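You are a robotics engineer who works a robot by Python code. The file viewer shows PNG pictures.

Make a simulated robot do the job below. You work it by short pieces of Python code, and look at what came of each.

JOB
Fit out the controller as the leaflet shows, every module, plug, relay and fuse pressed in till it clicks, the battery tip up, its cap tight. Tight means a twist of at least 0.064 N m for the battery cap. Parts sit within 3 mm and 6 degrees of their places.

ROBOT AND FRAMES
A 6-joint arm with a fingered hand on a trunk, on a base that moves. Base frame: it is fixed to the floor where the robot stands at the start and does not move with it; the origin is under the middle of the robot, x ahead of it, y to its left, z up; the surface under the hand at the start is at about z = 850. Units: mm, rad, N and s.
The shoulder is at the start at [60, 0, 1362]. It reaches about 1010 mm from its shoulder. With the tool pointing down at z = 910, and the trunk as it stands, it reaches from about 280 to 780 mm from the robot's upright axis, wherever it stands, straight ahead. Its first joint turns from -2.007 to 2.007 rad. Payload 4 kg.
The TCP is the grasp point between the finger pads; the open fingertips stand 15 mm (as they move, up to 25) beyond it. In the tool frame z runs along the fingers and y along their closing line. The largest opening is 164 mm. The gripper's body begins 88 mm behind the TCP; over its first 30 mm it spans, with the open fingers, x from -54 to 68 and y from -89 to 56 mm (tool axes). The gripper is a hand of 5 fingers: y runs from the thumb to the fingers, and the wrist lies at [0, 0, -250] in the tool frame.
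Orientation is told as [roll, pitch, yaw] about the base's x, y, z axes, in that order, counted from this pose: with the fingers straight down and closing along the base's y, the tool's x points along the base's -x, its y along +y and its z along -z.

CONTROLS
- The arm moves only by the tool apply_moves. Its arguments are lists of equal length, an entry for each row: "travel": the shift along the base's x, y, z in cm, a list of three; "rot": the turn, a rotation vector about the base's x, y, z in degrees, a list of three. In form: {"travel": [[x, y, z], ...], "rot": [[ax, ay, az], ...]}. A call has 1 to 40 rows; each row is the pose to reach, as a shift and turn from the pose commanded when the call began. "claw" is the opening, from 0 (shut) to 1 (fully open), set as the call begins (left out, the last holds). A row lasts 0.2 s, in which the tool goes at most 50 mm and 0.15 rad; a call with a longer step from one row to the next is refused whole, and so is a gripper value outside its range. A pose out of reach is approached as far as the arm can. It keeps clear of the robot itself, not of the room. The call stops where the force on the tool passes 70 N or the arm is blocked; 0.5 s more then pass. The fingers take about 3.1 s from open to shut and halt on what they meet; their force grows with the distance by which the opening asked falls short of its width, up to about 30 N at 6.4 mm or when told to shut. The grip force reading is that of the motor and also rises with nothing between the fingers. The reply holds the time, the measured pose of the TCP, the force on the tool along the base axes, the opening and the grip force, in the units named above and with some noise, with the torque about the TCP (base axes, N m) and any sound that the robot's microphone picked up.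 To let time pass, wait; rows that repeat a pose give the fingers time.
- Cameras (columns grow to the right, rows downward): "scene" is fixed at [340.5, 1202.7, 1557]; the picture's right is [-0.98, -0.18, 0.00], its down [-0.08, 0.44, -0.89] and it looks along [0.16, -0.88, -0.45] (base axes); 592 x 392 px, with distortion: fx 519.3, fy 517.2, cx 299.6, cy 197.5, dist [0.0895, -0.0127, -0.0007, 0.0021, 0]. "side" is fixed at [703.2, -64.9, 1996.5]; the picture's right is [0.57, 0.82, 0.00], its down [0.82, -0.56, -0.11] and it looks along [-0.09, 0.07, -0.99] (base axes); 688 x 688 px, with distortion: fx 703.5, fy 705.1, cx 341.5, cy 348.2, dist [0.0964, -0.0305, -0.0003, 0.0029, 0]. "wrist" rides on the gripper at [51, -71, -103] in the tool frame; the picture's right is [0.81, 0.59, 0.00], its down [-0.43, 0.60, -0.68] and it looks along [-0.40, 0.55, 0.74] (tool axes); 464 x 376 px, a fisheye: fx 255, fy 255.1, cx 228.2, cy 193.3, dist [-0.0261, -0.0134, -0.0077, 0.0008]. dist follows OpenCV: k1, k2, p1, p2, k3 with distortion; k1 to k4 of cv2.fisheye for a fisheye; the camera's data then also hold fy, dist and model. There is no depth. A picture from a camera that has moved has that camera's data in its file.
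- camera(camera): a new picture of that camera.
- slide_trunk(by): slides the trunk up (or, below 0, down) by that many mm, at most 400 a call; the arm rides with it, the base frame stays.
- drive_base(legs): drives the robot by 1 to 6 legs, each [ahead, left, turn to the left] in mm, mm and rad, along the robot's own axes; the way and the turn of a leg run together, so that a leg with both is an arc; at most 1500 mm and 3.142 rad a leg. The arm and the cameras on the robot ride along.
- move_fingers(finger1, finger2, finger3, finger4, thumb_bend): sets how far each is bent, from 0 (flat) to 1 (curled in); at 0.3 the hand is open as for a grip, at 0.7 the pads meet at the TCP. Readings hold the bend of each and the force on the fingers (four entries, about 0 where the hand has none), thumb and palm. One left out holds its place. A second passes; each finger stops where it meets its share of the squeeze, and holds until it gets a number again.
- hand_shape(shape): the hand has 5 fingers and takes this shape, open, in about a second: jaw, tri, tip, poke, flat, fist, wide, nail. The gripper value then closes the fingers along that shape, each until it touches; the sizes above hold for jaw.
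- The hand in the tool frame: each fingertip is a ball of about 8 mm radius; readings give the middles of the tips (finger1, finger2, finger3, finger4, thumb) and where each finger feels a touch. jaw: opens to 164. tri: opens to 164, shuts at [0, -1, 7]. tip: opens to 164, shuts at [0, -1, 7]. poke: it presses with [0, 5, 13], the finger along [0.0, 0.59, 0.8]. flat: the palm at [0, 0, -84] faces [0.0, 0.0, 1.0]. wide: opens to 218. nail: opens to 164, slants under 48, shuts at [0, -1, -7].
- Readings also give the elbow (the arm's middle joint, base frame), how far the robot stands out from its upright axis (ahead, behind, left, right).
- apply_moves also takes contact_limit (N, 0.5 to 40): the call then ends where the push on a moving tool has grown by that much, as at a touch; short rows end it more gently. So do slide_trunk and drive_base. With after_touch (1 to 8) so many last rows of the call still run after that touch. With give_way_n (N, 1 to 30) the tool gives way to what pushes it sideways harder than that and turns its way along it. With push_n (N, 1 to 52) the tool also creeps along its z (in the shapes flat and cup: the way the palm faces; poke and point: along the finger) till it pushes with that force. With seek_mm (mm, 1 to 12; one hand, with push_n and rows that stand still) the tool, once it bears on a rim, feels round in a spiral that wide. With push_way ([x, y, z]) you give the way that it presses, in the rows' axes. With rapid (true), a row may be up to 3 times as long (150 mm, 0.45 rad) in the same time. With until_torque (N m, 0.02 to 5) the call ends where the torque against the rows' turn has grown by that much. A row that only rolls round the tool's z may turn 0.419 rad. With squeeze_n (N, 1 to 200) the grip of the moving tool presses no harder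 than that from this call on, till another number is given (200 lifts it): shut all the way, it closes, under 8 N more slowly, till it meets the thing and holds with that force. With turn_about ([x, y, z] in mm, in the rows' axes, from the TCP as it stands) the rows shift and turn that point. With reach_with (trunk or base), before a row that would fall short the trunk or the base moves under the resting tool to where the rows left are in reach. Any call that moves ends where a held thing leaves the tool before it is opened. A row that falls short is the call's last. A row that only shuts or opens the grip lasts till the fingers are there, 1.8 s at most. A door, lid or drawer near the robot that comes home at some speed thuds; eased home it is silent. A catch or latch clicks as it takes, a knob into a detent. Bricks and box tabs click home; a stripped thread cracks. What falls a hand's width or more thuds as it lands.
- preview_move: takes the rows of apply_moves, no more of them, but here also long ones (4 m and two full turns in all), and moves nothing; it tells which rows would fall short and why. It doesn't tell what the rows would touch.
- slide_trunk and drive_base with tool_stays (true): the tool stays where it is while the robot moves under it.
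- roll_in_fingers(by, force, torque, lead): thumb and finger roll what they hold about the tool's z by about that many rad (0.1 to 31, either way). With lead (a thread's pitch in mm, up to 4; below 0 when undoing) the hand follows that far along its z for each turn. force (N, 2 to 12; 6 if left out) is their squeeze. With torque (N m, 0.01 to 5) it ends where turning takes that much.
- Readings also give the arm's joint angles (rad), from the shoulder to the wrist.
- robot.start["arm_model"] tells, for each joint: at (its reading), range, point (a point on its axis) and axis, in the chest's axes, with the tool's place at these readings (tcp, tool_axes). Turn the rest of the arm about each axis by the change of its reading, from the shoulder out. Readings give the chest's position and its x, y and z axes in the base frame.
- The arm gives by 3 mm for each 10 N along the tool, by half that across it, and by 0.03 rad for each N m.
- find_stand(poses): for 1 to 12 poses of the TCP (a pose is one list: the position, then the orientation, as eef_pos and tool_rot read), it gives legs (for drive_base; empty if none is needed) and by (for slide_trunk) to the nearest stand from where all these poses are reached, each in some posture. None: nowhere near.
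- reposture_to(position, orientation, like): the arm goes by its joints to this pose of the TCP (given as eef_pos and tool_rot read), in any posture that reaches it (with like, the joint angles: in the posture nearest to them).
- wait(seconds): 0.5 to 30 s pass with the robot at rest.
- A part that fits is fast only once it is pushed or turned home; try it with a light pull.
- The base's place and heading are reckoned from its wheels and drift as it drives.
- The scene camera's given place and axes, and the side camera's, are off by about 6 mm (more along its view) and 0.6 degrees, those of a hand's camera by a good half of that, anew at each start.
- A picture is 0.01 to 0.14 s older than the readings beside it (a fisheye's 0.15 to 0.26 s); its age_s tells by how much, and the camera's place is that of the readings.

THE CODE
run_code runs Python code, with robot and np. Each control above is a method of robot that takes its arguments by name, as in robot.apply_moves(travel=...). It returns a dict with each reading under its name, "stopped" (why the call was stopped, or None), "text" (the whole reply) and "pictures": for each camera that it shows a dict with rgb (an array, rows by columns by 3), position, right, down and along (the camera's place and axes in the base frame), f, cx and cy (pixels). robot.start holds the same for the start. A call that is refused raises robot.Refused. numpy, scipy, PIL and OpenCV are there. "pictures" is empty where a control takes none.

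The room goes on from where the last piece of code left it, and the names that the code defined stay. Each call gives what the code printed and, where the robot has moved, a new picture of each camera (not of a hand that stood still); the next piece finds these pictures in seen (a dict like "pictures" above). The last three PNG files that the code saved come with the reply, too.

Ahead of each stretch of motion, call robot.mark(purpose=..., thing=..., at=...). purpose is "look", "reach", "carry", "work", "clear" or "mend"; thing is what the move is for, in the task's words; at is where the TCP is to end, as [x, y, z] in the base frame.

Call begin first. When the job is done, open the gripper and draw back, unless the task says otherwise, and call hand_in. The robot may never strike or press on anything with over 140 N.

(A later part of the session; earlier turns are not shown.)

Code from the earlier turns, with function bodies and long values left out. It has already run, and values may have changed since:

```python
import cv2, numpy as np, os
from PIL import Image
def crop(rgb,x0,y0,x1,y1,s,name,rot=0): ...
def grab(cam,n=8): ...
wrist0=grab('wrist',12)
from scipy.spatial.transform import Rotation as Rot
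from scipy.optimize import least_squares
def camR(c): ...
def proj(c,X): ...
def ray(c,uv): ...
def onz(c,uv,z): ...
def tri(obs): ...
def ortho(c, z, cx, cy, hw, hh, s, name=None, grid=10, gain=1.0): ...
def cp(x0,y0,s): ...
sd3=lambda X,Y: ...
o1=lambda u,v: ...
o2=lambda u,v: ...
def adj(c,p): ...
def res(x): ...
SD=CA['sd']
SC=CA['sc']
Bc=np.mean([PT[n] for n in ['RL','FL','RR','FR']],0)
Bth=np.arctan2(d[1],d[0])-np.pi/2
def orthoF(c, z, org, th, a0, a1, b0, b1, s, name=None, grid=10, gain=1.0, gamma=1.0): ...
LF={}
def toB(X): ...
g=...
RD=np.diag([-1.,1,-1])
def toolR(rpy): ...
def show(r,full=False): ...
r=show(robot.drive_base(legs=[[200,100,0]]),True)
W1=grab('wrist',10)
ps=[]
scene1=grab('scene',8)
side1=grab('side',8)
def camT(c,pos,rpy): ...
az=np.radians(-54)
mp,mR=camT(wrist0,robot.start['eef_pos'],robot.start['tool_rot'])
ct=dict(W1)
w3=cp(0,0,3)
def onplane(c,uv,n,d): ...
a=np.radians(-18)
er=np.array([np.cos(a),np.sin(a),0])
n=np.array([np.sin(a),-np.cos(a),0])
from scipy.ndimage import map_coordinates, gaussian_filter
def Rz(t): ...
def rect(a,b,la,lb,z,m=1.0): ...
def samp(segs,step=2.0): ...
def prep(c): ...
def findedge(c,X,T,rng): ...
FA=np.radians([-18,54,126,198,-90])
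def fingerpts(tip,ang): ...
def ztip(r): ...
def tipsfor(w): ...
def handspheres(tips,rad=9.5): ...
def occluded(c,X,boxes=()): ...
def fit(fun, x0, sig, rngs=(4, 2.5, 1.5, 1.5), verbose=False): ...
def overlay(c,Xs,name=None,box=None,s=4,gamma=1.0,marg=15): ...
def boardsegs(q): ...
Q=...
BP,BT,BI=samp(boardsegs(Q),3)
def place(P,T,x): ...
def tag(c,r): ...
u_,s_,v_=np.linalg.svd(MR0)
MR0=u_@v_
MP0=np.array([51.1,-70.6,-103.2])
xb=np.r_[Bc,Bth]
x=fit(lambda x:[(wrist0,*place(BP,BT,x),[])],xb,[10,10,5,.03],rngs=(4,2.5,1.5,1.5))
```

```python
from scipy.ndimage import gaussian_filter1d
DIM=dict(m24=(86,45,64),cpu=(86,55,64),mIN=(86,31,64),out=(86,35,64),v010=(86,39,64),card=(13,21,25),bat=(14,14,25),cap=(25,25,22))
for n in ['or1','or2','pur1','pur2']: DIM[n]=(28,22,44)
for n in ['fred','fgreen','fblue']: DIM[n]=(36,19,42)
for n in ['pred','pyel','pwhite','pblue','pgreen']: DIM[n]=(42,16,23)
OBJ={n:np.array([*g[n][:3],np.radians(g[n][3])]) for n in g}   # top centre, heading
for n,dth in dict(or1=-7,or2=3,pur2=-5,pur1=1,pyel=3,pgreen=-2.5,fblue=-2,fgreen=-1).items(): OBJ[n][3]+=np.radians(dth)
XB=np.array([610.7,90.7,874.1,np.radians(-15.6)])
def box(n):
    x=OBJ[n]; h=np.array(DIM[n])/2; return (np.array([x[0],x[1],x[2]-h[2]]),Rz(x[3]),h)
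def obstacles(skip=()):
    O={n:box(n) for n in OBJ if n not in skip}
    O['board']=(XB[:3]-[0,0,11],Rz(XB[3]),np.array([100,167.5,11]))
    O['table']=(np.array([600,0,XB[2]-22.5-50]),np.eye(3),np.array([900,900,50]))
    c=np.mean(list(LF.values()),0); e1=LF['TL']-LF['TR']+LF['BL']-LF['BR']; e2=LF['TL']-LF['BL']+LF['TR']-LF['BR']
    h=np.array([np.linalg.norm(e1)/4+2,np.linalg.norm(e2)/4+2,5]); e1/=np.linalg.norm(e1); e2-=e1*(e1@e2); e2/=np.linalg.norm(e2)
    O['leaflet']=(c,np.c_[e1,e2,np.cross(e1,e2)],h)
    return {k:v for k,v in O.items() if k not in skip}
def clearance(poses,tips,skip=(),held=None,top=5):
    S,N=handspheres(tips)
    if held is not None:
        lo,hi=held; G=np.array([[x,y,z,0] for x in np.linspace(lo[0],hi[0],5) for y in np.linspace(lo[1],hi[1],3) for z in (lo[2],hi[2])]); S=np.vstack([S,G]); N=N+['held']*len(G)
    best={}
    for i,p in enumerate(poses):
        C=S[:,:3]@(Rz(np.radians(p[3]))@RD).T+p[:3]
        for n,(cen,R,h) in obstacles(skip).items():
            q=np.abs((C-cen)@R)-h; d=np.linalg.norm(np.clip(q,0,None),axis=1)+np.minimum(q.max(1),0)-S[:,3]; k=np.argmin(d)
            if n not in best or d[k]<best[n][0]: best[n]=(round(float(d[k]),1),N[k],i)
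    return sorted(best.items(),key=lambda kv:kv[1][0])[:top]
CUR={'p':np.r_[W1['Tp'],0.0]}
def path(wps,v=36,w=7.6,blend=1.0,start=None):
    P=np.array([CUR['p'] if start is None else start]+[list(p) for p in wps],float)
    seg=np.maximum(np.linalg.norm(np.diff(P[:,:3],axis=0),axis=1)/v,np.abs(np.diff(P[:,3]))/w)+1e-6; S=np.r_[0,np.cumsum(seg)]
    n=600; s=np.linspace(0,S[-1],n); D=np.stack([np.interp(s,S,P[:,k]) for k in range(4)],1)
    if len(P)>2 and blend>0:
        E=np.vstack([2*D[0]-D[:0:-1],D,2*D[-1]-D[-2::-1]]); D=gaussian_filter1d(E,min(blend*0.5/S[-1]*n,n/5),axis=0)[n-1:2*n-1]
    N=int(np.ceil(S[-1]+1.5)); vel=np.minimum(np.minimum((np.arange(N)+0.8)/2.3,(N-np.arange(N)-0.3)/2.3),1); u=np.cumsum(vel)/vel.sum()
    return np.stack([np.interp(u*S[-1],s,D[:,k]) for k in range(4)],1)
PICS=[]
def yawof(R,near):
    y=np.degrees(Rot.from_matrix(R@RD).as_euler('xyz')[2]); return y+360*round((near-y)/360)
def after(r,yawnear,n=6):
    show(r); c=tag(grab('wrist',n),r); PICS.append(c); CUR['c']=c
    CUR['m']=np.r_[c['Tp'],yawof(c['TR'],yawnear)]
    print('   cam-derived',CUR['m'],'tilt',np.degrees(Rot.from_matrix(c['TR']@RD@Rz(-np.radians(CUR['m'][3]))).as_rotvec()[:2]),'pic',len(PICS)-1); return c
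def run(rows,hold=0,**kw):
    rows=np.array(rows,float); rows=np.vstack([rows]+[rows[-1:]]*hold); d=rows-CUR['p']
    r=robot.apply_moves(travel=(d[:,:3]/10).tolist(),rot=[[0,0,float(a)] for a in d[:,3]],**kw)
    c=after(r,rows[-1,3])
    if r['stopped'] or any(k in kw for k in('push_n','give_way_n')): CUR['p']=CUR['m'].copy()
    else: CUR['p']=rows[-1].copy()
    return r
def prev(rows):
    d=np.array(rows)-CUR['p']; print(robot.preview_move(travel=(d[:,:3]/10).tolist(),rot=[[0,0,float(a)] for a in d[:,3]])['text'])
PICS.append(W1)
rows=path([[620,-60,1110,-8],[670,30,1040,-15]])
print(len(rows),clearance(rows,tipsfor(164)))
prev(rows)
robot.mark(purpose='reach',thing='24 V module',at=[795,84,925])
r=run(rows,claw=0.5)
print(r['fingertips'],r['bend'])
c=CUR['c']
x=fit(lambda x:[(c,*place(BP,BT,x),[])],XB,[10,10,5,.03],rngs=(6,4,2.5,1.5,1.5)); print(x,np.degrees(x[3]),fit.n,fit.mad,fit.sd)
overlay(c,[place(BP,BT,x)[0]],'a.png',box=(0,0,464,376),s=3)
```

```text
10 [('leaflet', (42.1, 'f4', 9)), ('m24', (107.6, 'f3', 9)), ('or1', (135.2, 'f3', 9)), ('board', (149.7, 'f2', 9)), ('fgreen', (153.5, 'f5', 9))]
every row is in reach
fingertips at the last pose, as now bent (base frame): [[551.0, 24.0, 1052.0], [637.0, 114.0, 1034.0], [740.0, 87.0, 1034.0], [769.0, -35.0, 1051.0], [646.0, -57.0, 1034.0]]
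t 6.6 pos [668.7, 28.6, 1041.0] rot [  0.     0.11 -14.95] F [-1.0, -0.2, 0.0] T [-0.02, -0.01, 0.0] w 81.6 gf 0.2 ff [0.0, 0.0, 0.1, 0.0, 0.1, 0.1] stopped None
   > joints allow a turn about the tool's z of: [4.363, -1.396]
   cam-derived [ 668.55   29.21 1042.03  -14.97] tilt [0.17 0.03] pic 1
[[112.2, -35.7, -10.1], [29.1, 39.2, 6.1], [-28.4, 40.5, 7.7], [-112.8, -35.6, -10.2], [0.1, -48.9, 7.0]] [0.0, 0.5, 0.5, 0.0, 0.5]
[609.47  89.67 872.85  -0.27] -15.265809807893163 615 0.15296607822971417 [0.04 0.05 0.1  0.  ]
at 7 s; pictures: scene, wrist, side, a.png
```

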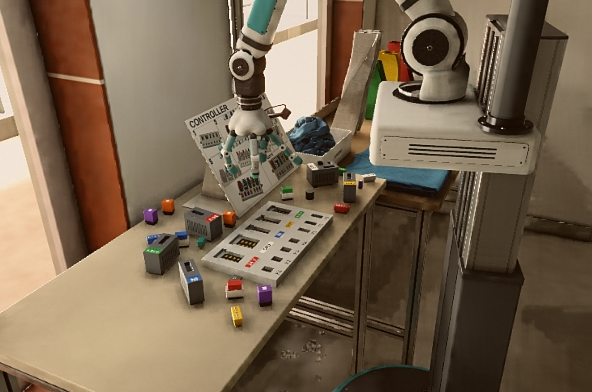

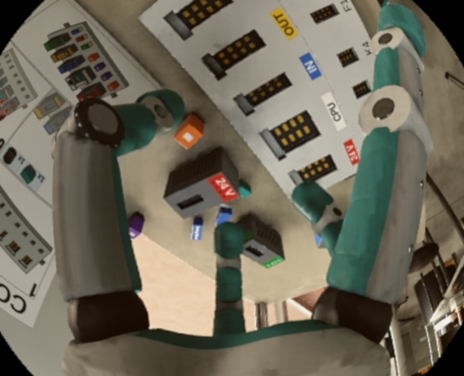

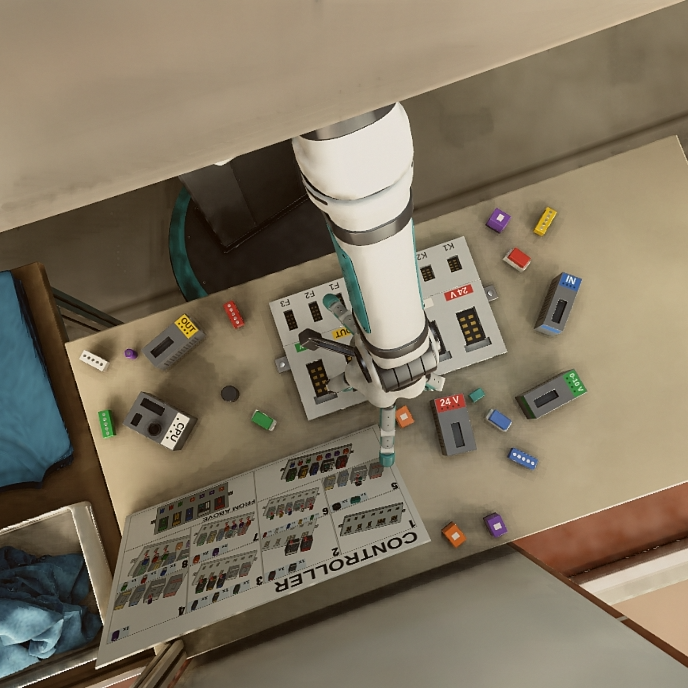

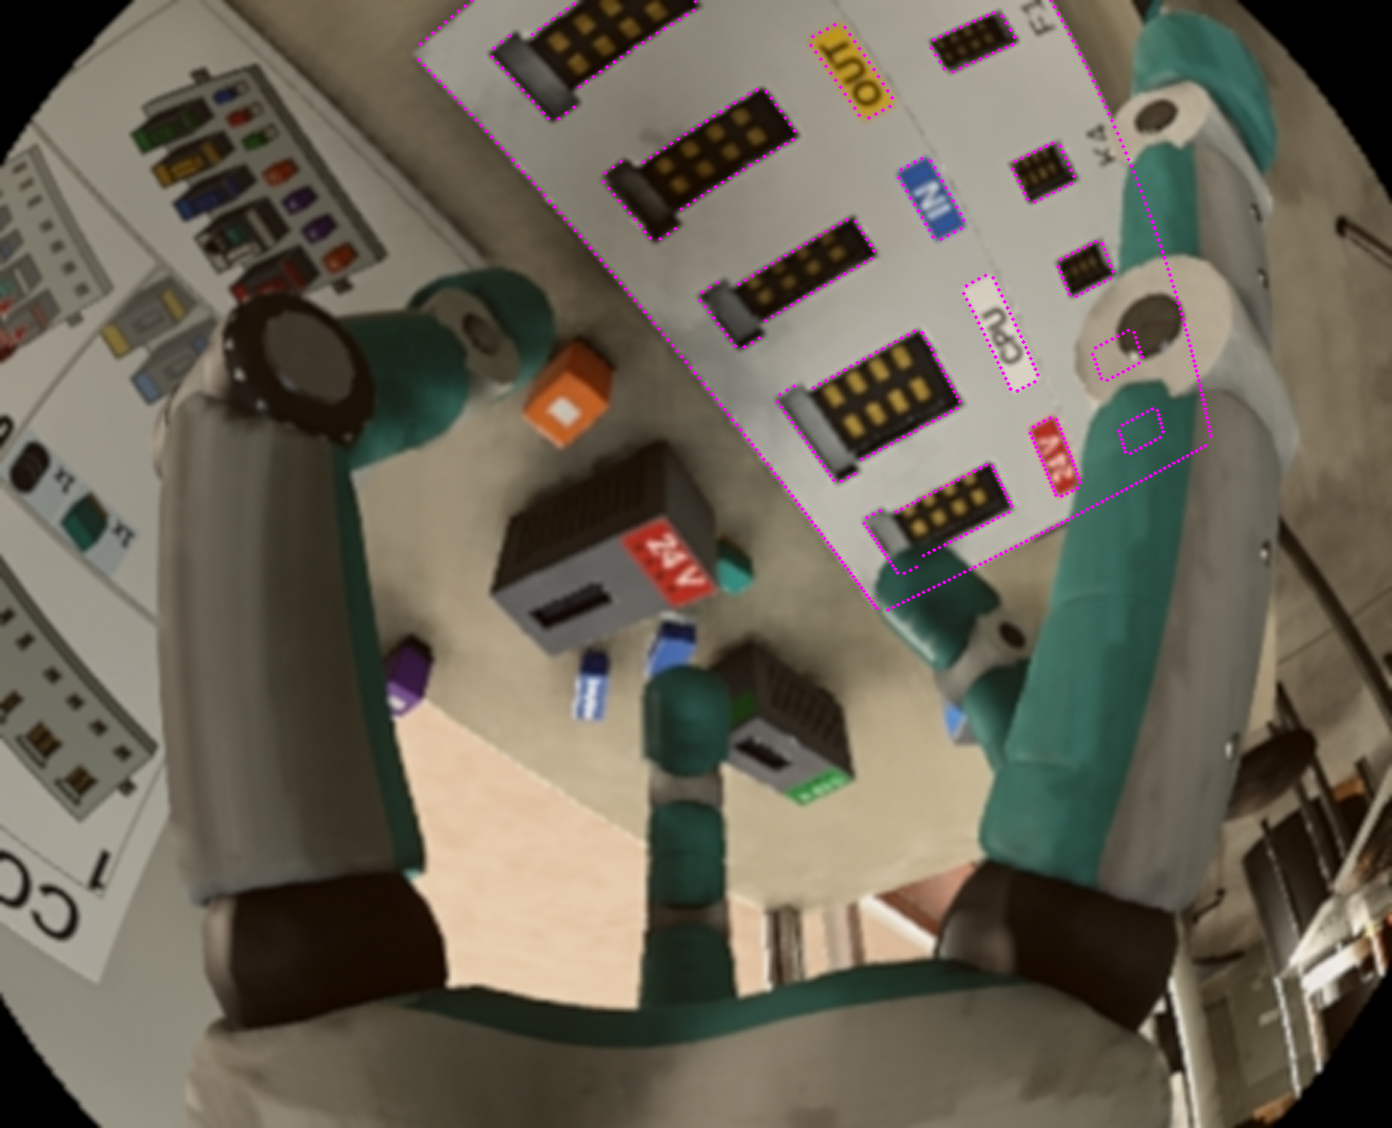

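```python
ct=dict(c); ct['position']=MP0; ct['right'],ct['down'],ct['along']=MR0
for uv in [(312,362),(478,332)]: print(onplane(ct,w3(*uv),np.array([1.,0,0]),9))
print(proj(ct,r['fingertips'])*3+1)
def ztip(r): return float(np.interp(r,[8,89.5,118.5],[7,7,-11.]))
def fingerpts(tip,ang):
    er=np.array([np.cos(ang),np.sin(ang),0]); r=float(np.array(tip)@er); K=np.array([42,-90.6]); E=np.array([r,tip[2]]); Ls=np.array([54,33,23.5])
    d=E-K; L=np.linalg.norm(d); ph=np.linspace(0,1.4,141); A=np.outer(ph,[0,-1,-1.15]); ex=(Ls*np.sin(A)).sum(1); ez=(Ls*np.cos(A)).sum(1)
    k=np.argmin(np.abs(np.hypot(ex,ez)-L)); t=np.arctan2(d[0],d[1])-np.arctan2(ex[k],ez[k])+A[k]
    P=[K]+list(K+np.cumsum(np.c_[Ls*np.sin(t),Ls*np.cos(t)],0)); P[-1]=E
    return np.array([er*p[0]+[0,0,p[1]] for p in P])
for rr in (89.5,49,30,12): print(rr,fingerpts([0,-rr,7],-np.pi/2)[:,1:].ravel())
def modsegs(n,H=56,sides=True):
    L,W,_=DIM[n]; S=rect(0,0,L,W,0,2)+[((22.3,-W/2+2,0),(22.3,W/2-2,0))]
    S+=rect(-15.5,15.5 if n=='cpu' else 0,37,13,0)
    if n=='cpu': S+=rect(-27.5,-12.5,10.5,19,0)
    if sides:
        S+=rect(0,0,L,W,-H,2)+[((a*L/2,b*W/2,-2),(a*L/2,b*W/2,-H+2)) for a in(-1,1) for b in(-1,1)]
    return S
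def selfbox(x,L,W,H,e=0.3): return (np.array([x[0],x[1],x[2]-H/2]),Rz(x[3]),np.array([L/2-e,W/2-e,H/2-e]))
P_,T_,I_=samp(modsegs('m24'),2)
x=fit(lambda x:[(c,*place(P_,T_,x),[selfbox(x,86,45,56)])],OBJ['m24']+[-1,0,-1.25,0],[5,5,1,.05]); print(x,np.degrees(x[3]),fit.n,fit.mad,fit.sd)
X=place(P_,T_,x)[0]; overlay(c,[X[~occluded(c,X,[selfbox(x,86,45,56)])]],'a.png',s=None,gamma=0.6)
xs=fit(lambda x:[(SD,*place(P_,T_,x),[selfbox(x,86,45,56)]),(SC,*place(P_,T_,x),[selfbox(x,86,45,56)])],OBJ['m24'],[5,5,3,.05],rngs=(2,1.5,1.5)); print(xs,np.degrees(xs[3]),fit.n,fit.mad,fit.sd)
X=place(P_,T_,xs)[0]; overlay(SC,[X[~occluded(SC,X,[selfbox(xs,86,45,56)])]],'b.png',s=None,gamma=0.6,marg=8)
```

```text
[  9.   -68.96 -46.21]
[  9.   -55.81 -18.37]
[[1204.92   70.85]
 [ 917.08  585.45]
 [ 689.92  692.08]
 [ 212.27  702.64]
 [ 504.73  329.46]]
89.5 [-42.   -90.6  -74.38 -47.39 -83.92 -15.79 -89.5    7.  ]
49 [-42.   -90.6  -70.97 -45.03 -59.85 -13.96 -49.     7.  ]
30 [-42.   -90.6  -61.1  -40.09 -44.45 -11.59 -30.     7.  ]
12 [-42.   -90.6  -47.6  -36.89 -28.   -10.34 -12.     7.  ]
[792.08  84.27 915.93   2.76] 158.3598694465547 305 0.13069987020851218 [0.24 0.13 0.3  0.  ]
[794.64  84.82 916.74   2.76] 157.94622888643627 601 0.15934531026027257 [0.08 0.06 0.1  0.  ]
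at 7 s; pictures: a.png, b.png
```

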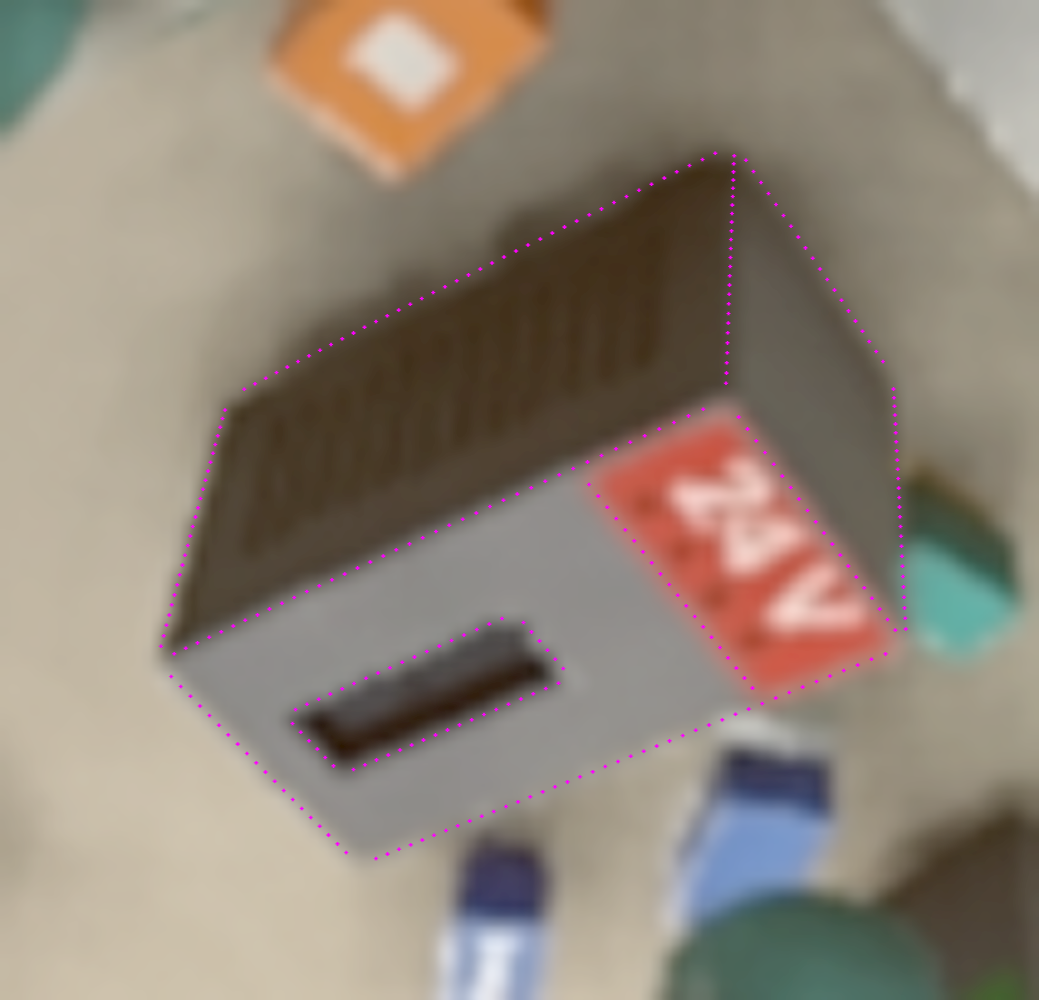

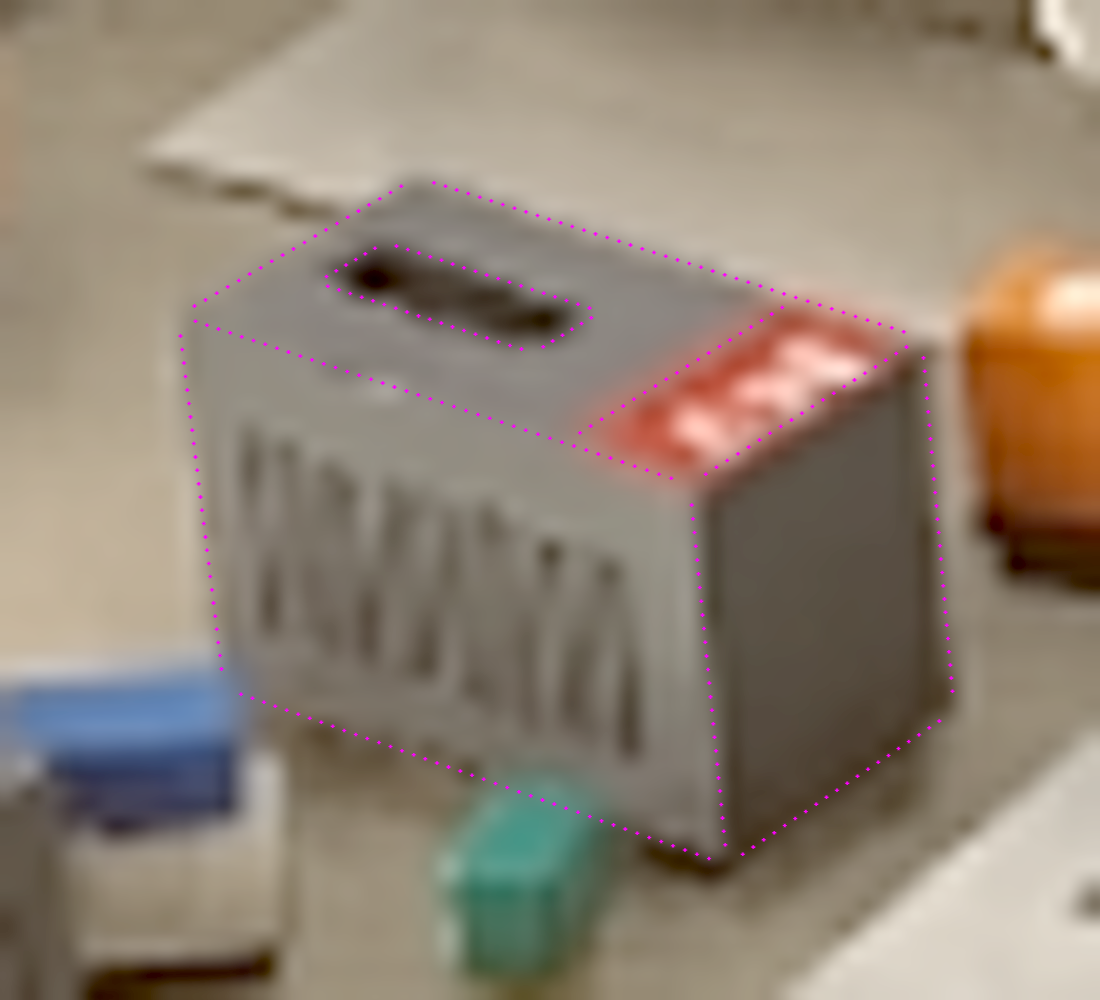

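```python
def sideview(c,x,b,a0,a1,z0,z1,s,gain=1.5,gamma=0.7,axis='b'):
    W=int((a1-a0)*s);Hh=int((z1-z0)*s); u,v=np.meshgrid(np.arange(W),np.arange(Hh)); a=a0+u/s; z=z1-v/s
    P=np.stack([a,np.full(u.shape,b),z] if axis=='b' else [np.full(u.shape,b),a,z],-1).reshape(-1,3); X=P@Rz(x[3]).T+x[:3]
    m=proj(c,X).reshape(Hh,W,2).astype(np.float32); im=cv2.remap(c.get('f32',c['rgb']).astype(np.float32),m[...,0],m[...,1],cv2.INTER_CUBIC)
    im=np.clip(255*(np.clip(im,0,255)/255*gain)**gamma,0,255).astype(np.uint8)
    for aa in np.arange(np.ceil(a0/10)*10,a1,10):
        cv2.putText(im,'%d'%aa,(int((aa-a0)*s)-8,12),0,0.4,(0,255,255),1)
        for zz in np.arange(np.ceil(z0/10)*10,z1,10): cv2.circle(im,(int((aa-a0)*s),int((z1-zz)*s)),1,(0,255,255),-1)
    for zz in np.arange(np.ceil(z0/10)*10,z1,10): cv2.putText(im,'%d'%zz,(2,int((z1-zz)*s)+4),0,0.4,(0,255,255),1)
    return im
XS={}
for n in ['m24','cpu','mIN','out','v010']:
    P_,T_,I_=samp(modsegs(n),2); W=DIM[n][1]
    XS[n]=fit(lambda x:[(cc,*place(P_,T_,x),[selfbox(x,86,W,56)]) for cc in (SD,SC)],OBJ[n],[5,5,3,.05],rngs=(2,1.5,1.5)); print(n,XS[n],np.degrees(XS[n][3]),fit.mad)
ims=[sideview(SC,XS['cpu'],25,-55,55,-80,5,8,2.5),sideview(SC,XS['cpu'],20,-55,55,-80,5,8,2.5),sideview(SC,XS['m24'],-20,-55,55,-80,5,8),sideview(c,x,20,-55,55,-80,5,8,2.5)]
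Image.fromarray(np.vstack([np.hstack(ims[:2]),np.hstack(ims[2:])])).save('a.png')
# leaflet top view from the wrist picture
def planeview(c,O,E1,E2,r1,r2,s,gain=1.5):
    u,v=np.meshgrid(np.arange(r1[0]*s,r1[1]*s),np.arange(r2[0]*s,r2[1]*s)); X=O+u[...,None]/s*E1+v[...,None]/s*E2
    m=proj(c,X.reshape(-1,3)).reshape(*u.shape,2).astype(np.float32); return np.clip(cv2.remap(c['f32'],m[...,0],m[...,1],cv2.INTER_CUBIC)*gain,0,255).astype(np.uint8)
E1=(LF['TR']-LF['TL']);E1/=np.linalg.norm(E1);E2=LF['BL']-LF['TL']+LF['BR']-LF['TR'];E2-=E1*(E1@E2);E2/=np.linalg.norm(E2)
Image.fromarray(np.vstack([planeview(cc,LF['TL'],E1,E2,(230,410),(215,305),7) for cc in (W1,SD)])).save('b.png')
```

```text
m24 [794.64  84.82 916.74   2.76] 157.94622888643627 0.15934531026027257
cpu [ 531.99 -285.12  915.27    0.48] 27.317179193041554 0.20893857021753215
mIN [735.48 329.45 915.99   2.17] 124.1924312168718 0.14570506145102868
out [ 440.11 -201.37  914.36    1.69] 96.7843415179272 0.23315676716597117
v010 [842.14 235.69 916.7    1.46] 83.43780826767895 0.21818843360486542
at 7 s; pictures: a.png, b.png
```

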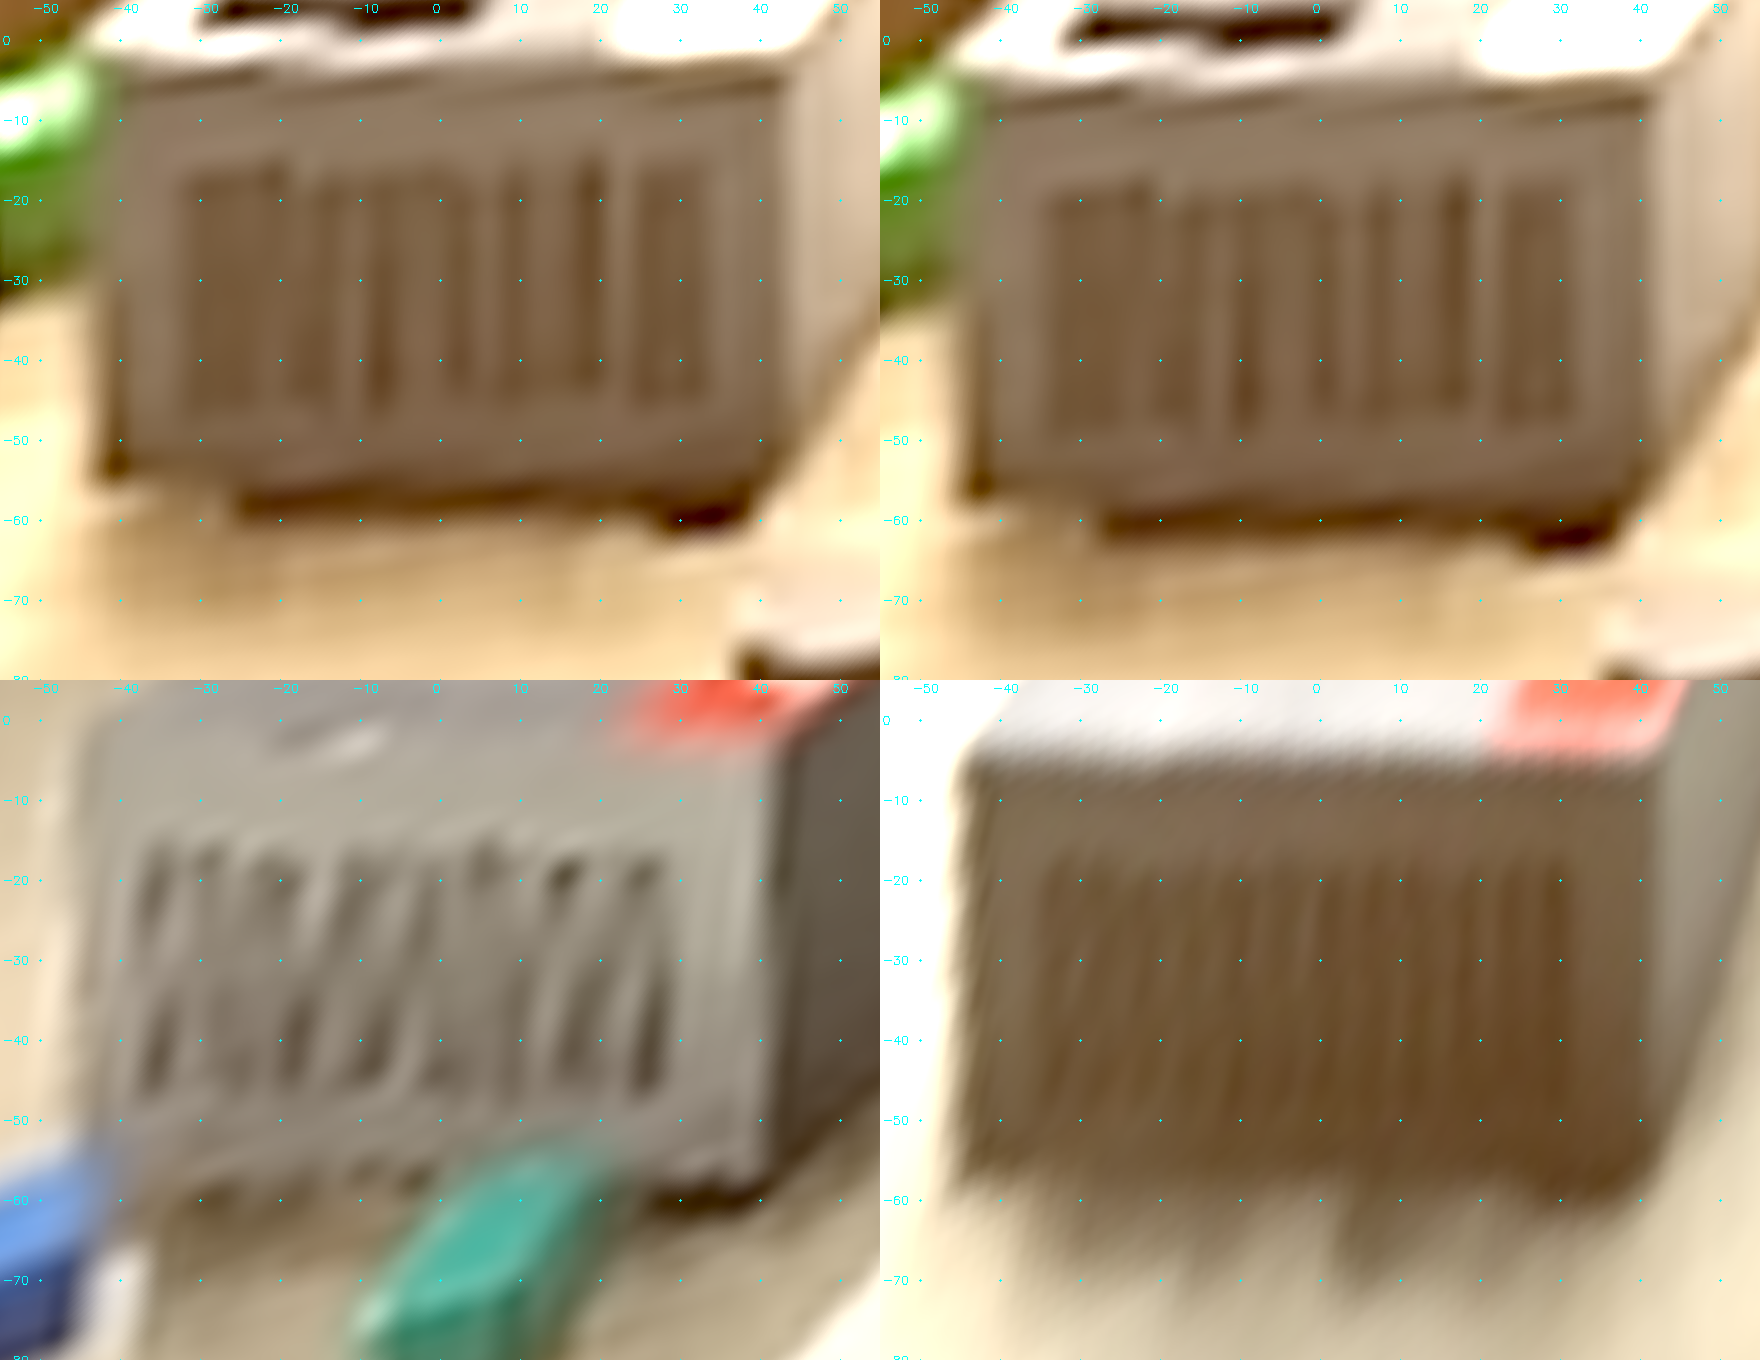

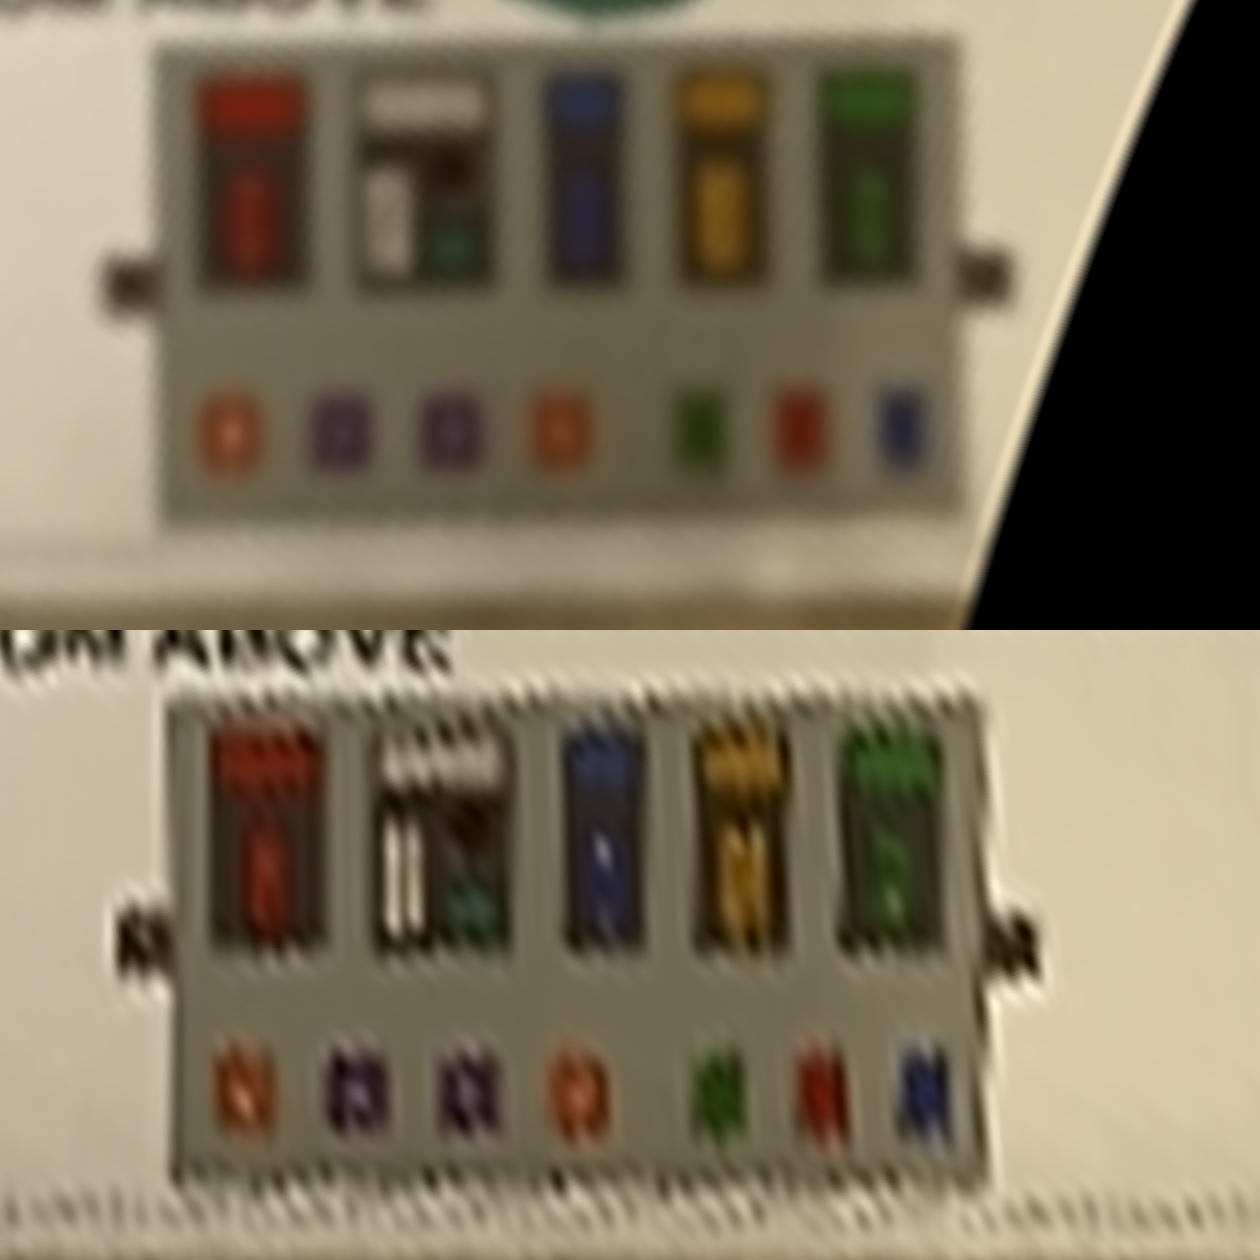

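```python
def yoff(w): r=(w+16)/1.809; return -(r-8)+w/2   # centre of a flat-sided part in tool y
def tcpfor(xy,z,psi,w,dx=0):
    R=Rz(np.radians(psi))@RD; p=np.array([xy[0],xy[1],0])-R@np.array([dx,yoff(w),0]); return np.array([p[0],p[1],z,psi])
T=tcpfor([792.8,84.2],914.5,-21.8,45); print(T)
rows=path([[T[0]-15,T[1]+3,975,-21.8],[T[0],T[1],950,-21.8],T],v=30)
print(len(rows),clearance(rows,tipsfor(72)))
r=run(rows,claw=0.44)
c=CUR['c']
P_,T_,I_=samp(modsegs('m24'),1.5)
x=fit(lambda x:[(c,*place(P_,T_,x),[selfbox(x,86,45,56)])],[792.3,84.2,915.5,2.762],[5,5,2,.05],rngs=(7,4,2.5,2)); print(x,np.degrees(x[3]),fit.n,fit.mad,fit.sd)
print('in tool',c['TR'].T@(x[:3]-c['Tp']))
X=place(P_,T_,x)[0]; overlay(c,[X[~occluded(c,X,[selfbox(x,86,45,56)])]],'a.png',box=(60,30,420,330),gamma=0.7)
```

```text
[794.    87.19 914.5  -21.8 ]
9 [('m24', (6.0, 'f2', 7)), ('leaflet', (8.3, 'f4', 2)), ('or1', (15.0, 'f5', 8)), ('fblue', (21.0, 'f3', 8)), ('card', (21.4, 'f2', 8))]
t 8.9 pos [792.1, 86.7, 915.6] rot [ -0.23   0.06 -21.54] F [1.1, -0.2, 0.5] T [-0.04, -0.02, -0.01] w 70.5 gf 0.0 ff [0.0, 0.0, 0.0, 0.4, 0.1, 0.0] stopped None
   > touch: [-, -, -, [-106.0, -34.9, 2.0], -]
   > joints allow a turn about the tool's z of: [4.189, -1.745]
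   cam-derived [790.98  86.28 915.95 -21.45] tilt [-0.25  0.27] pic 2
[792.76  85.13 913.07   2.77] 158.83417662706654 111 0.3165383031710751 [0.21 0.12 0.21 0.  ]
in tool [-2.08 -0.4   2.87]
at 9 s; pictures: scene, wrist, side, a.png
```

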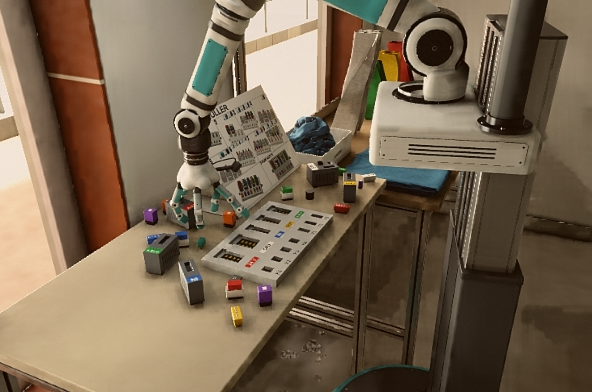

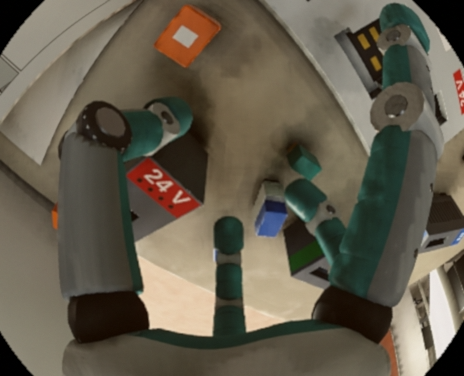

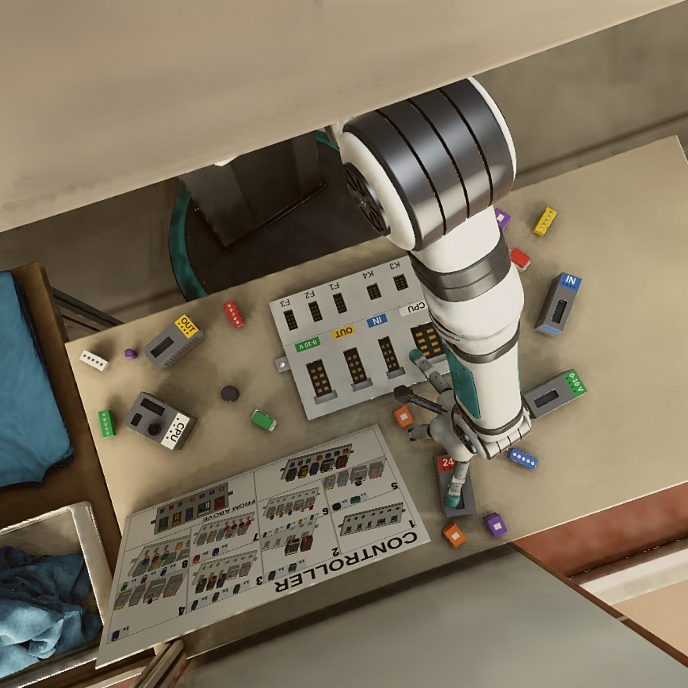

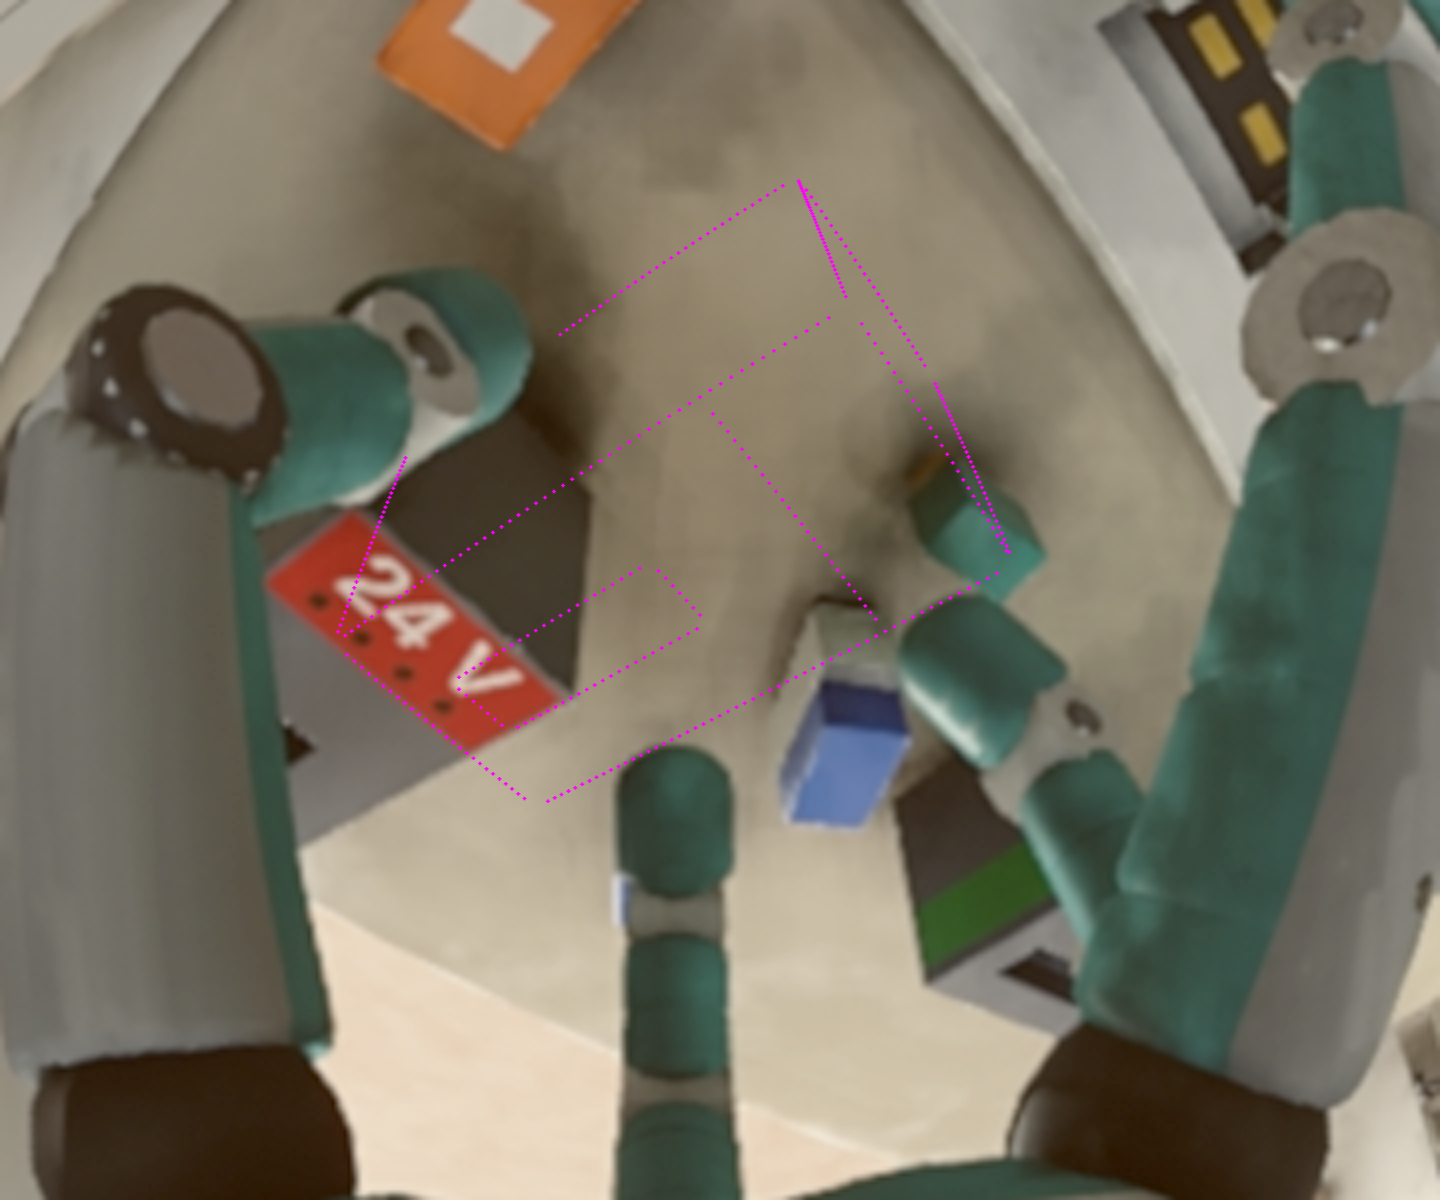

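```python
side2=grab('side',8); scene2=grab('scene',8)
def recam(c,ref): d=dict(ref); d['rgb']=c['rgb']; d['f32']=c['f32']; d.pop('g',None); return d
s2=recam(side2,SD); n2=recam(scene2,SC)
A=onz(c,cp(60,30,4)(355,509),915.5)[0]; B=onz(c,cp(60,30,4)(577,692),915.5)[0]; print(A,B,np.linalg.norm(A-B))
h=np.arctan2(*(A-B)[1::-1])-np.pi/2; h=h if np.cos(h)<0 else h+np.pi; cen=(A+B)/2-43*np.array([np.cos(h),np.sin(h),0]); print(cen,np.degrees(h))
x=fit(lambda x:[(c,*place(P_,T_,x),[selfbox(x,86,45,56)])],np.r_[cen,h],[5,5,0.7,.1],rngs=(5,4,2.5,2)); print(x,np.degrees(x[3]),fit.n,fit.mad,fit.sd)
X=place(P_,T_,x)[0]; overlay(c,[X[~occluded(c,X,[selfbox(x,86,45,56)])]],'a.png',box=(40,80,260,300),gamma=0.7)
im=orthoF(s2,916,[850,60],0,-130,130,-130,130,4,grid=20); Image.fromarray(im).save('b.png')
crop(scene2['rgb'],130,140,270,290,7,'c.png')
```

```text
[798.7   42.88 915.5 ] [811.51  82.64 915.5 ] 41.77252245925906
[846.03  49.58 915.5 ] -197.85086650560055
[843.64  45.68 916.94  -3.51] -200.86773126502538 125 0.1237142603194577 [0.36 0.16 0.37 0.  ]
at 9 s; pictures: a.png, b.png, c.png
```

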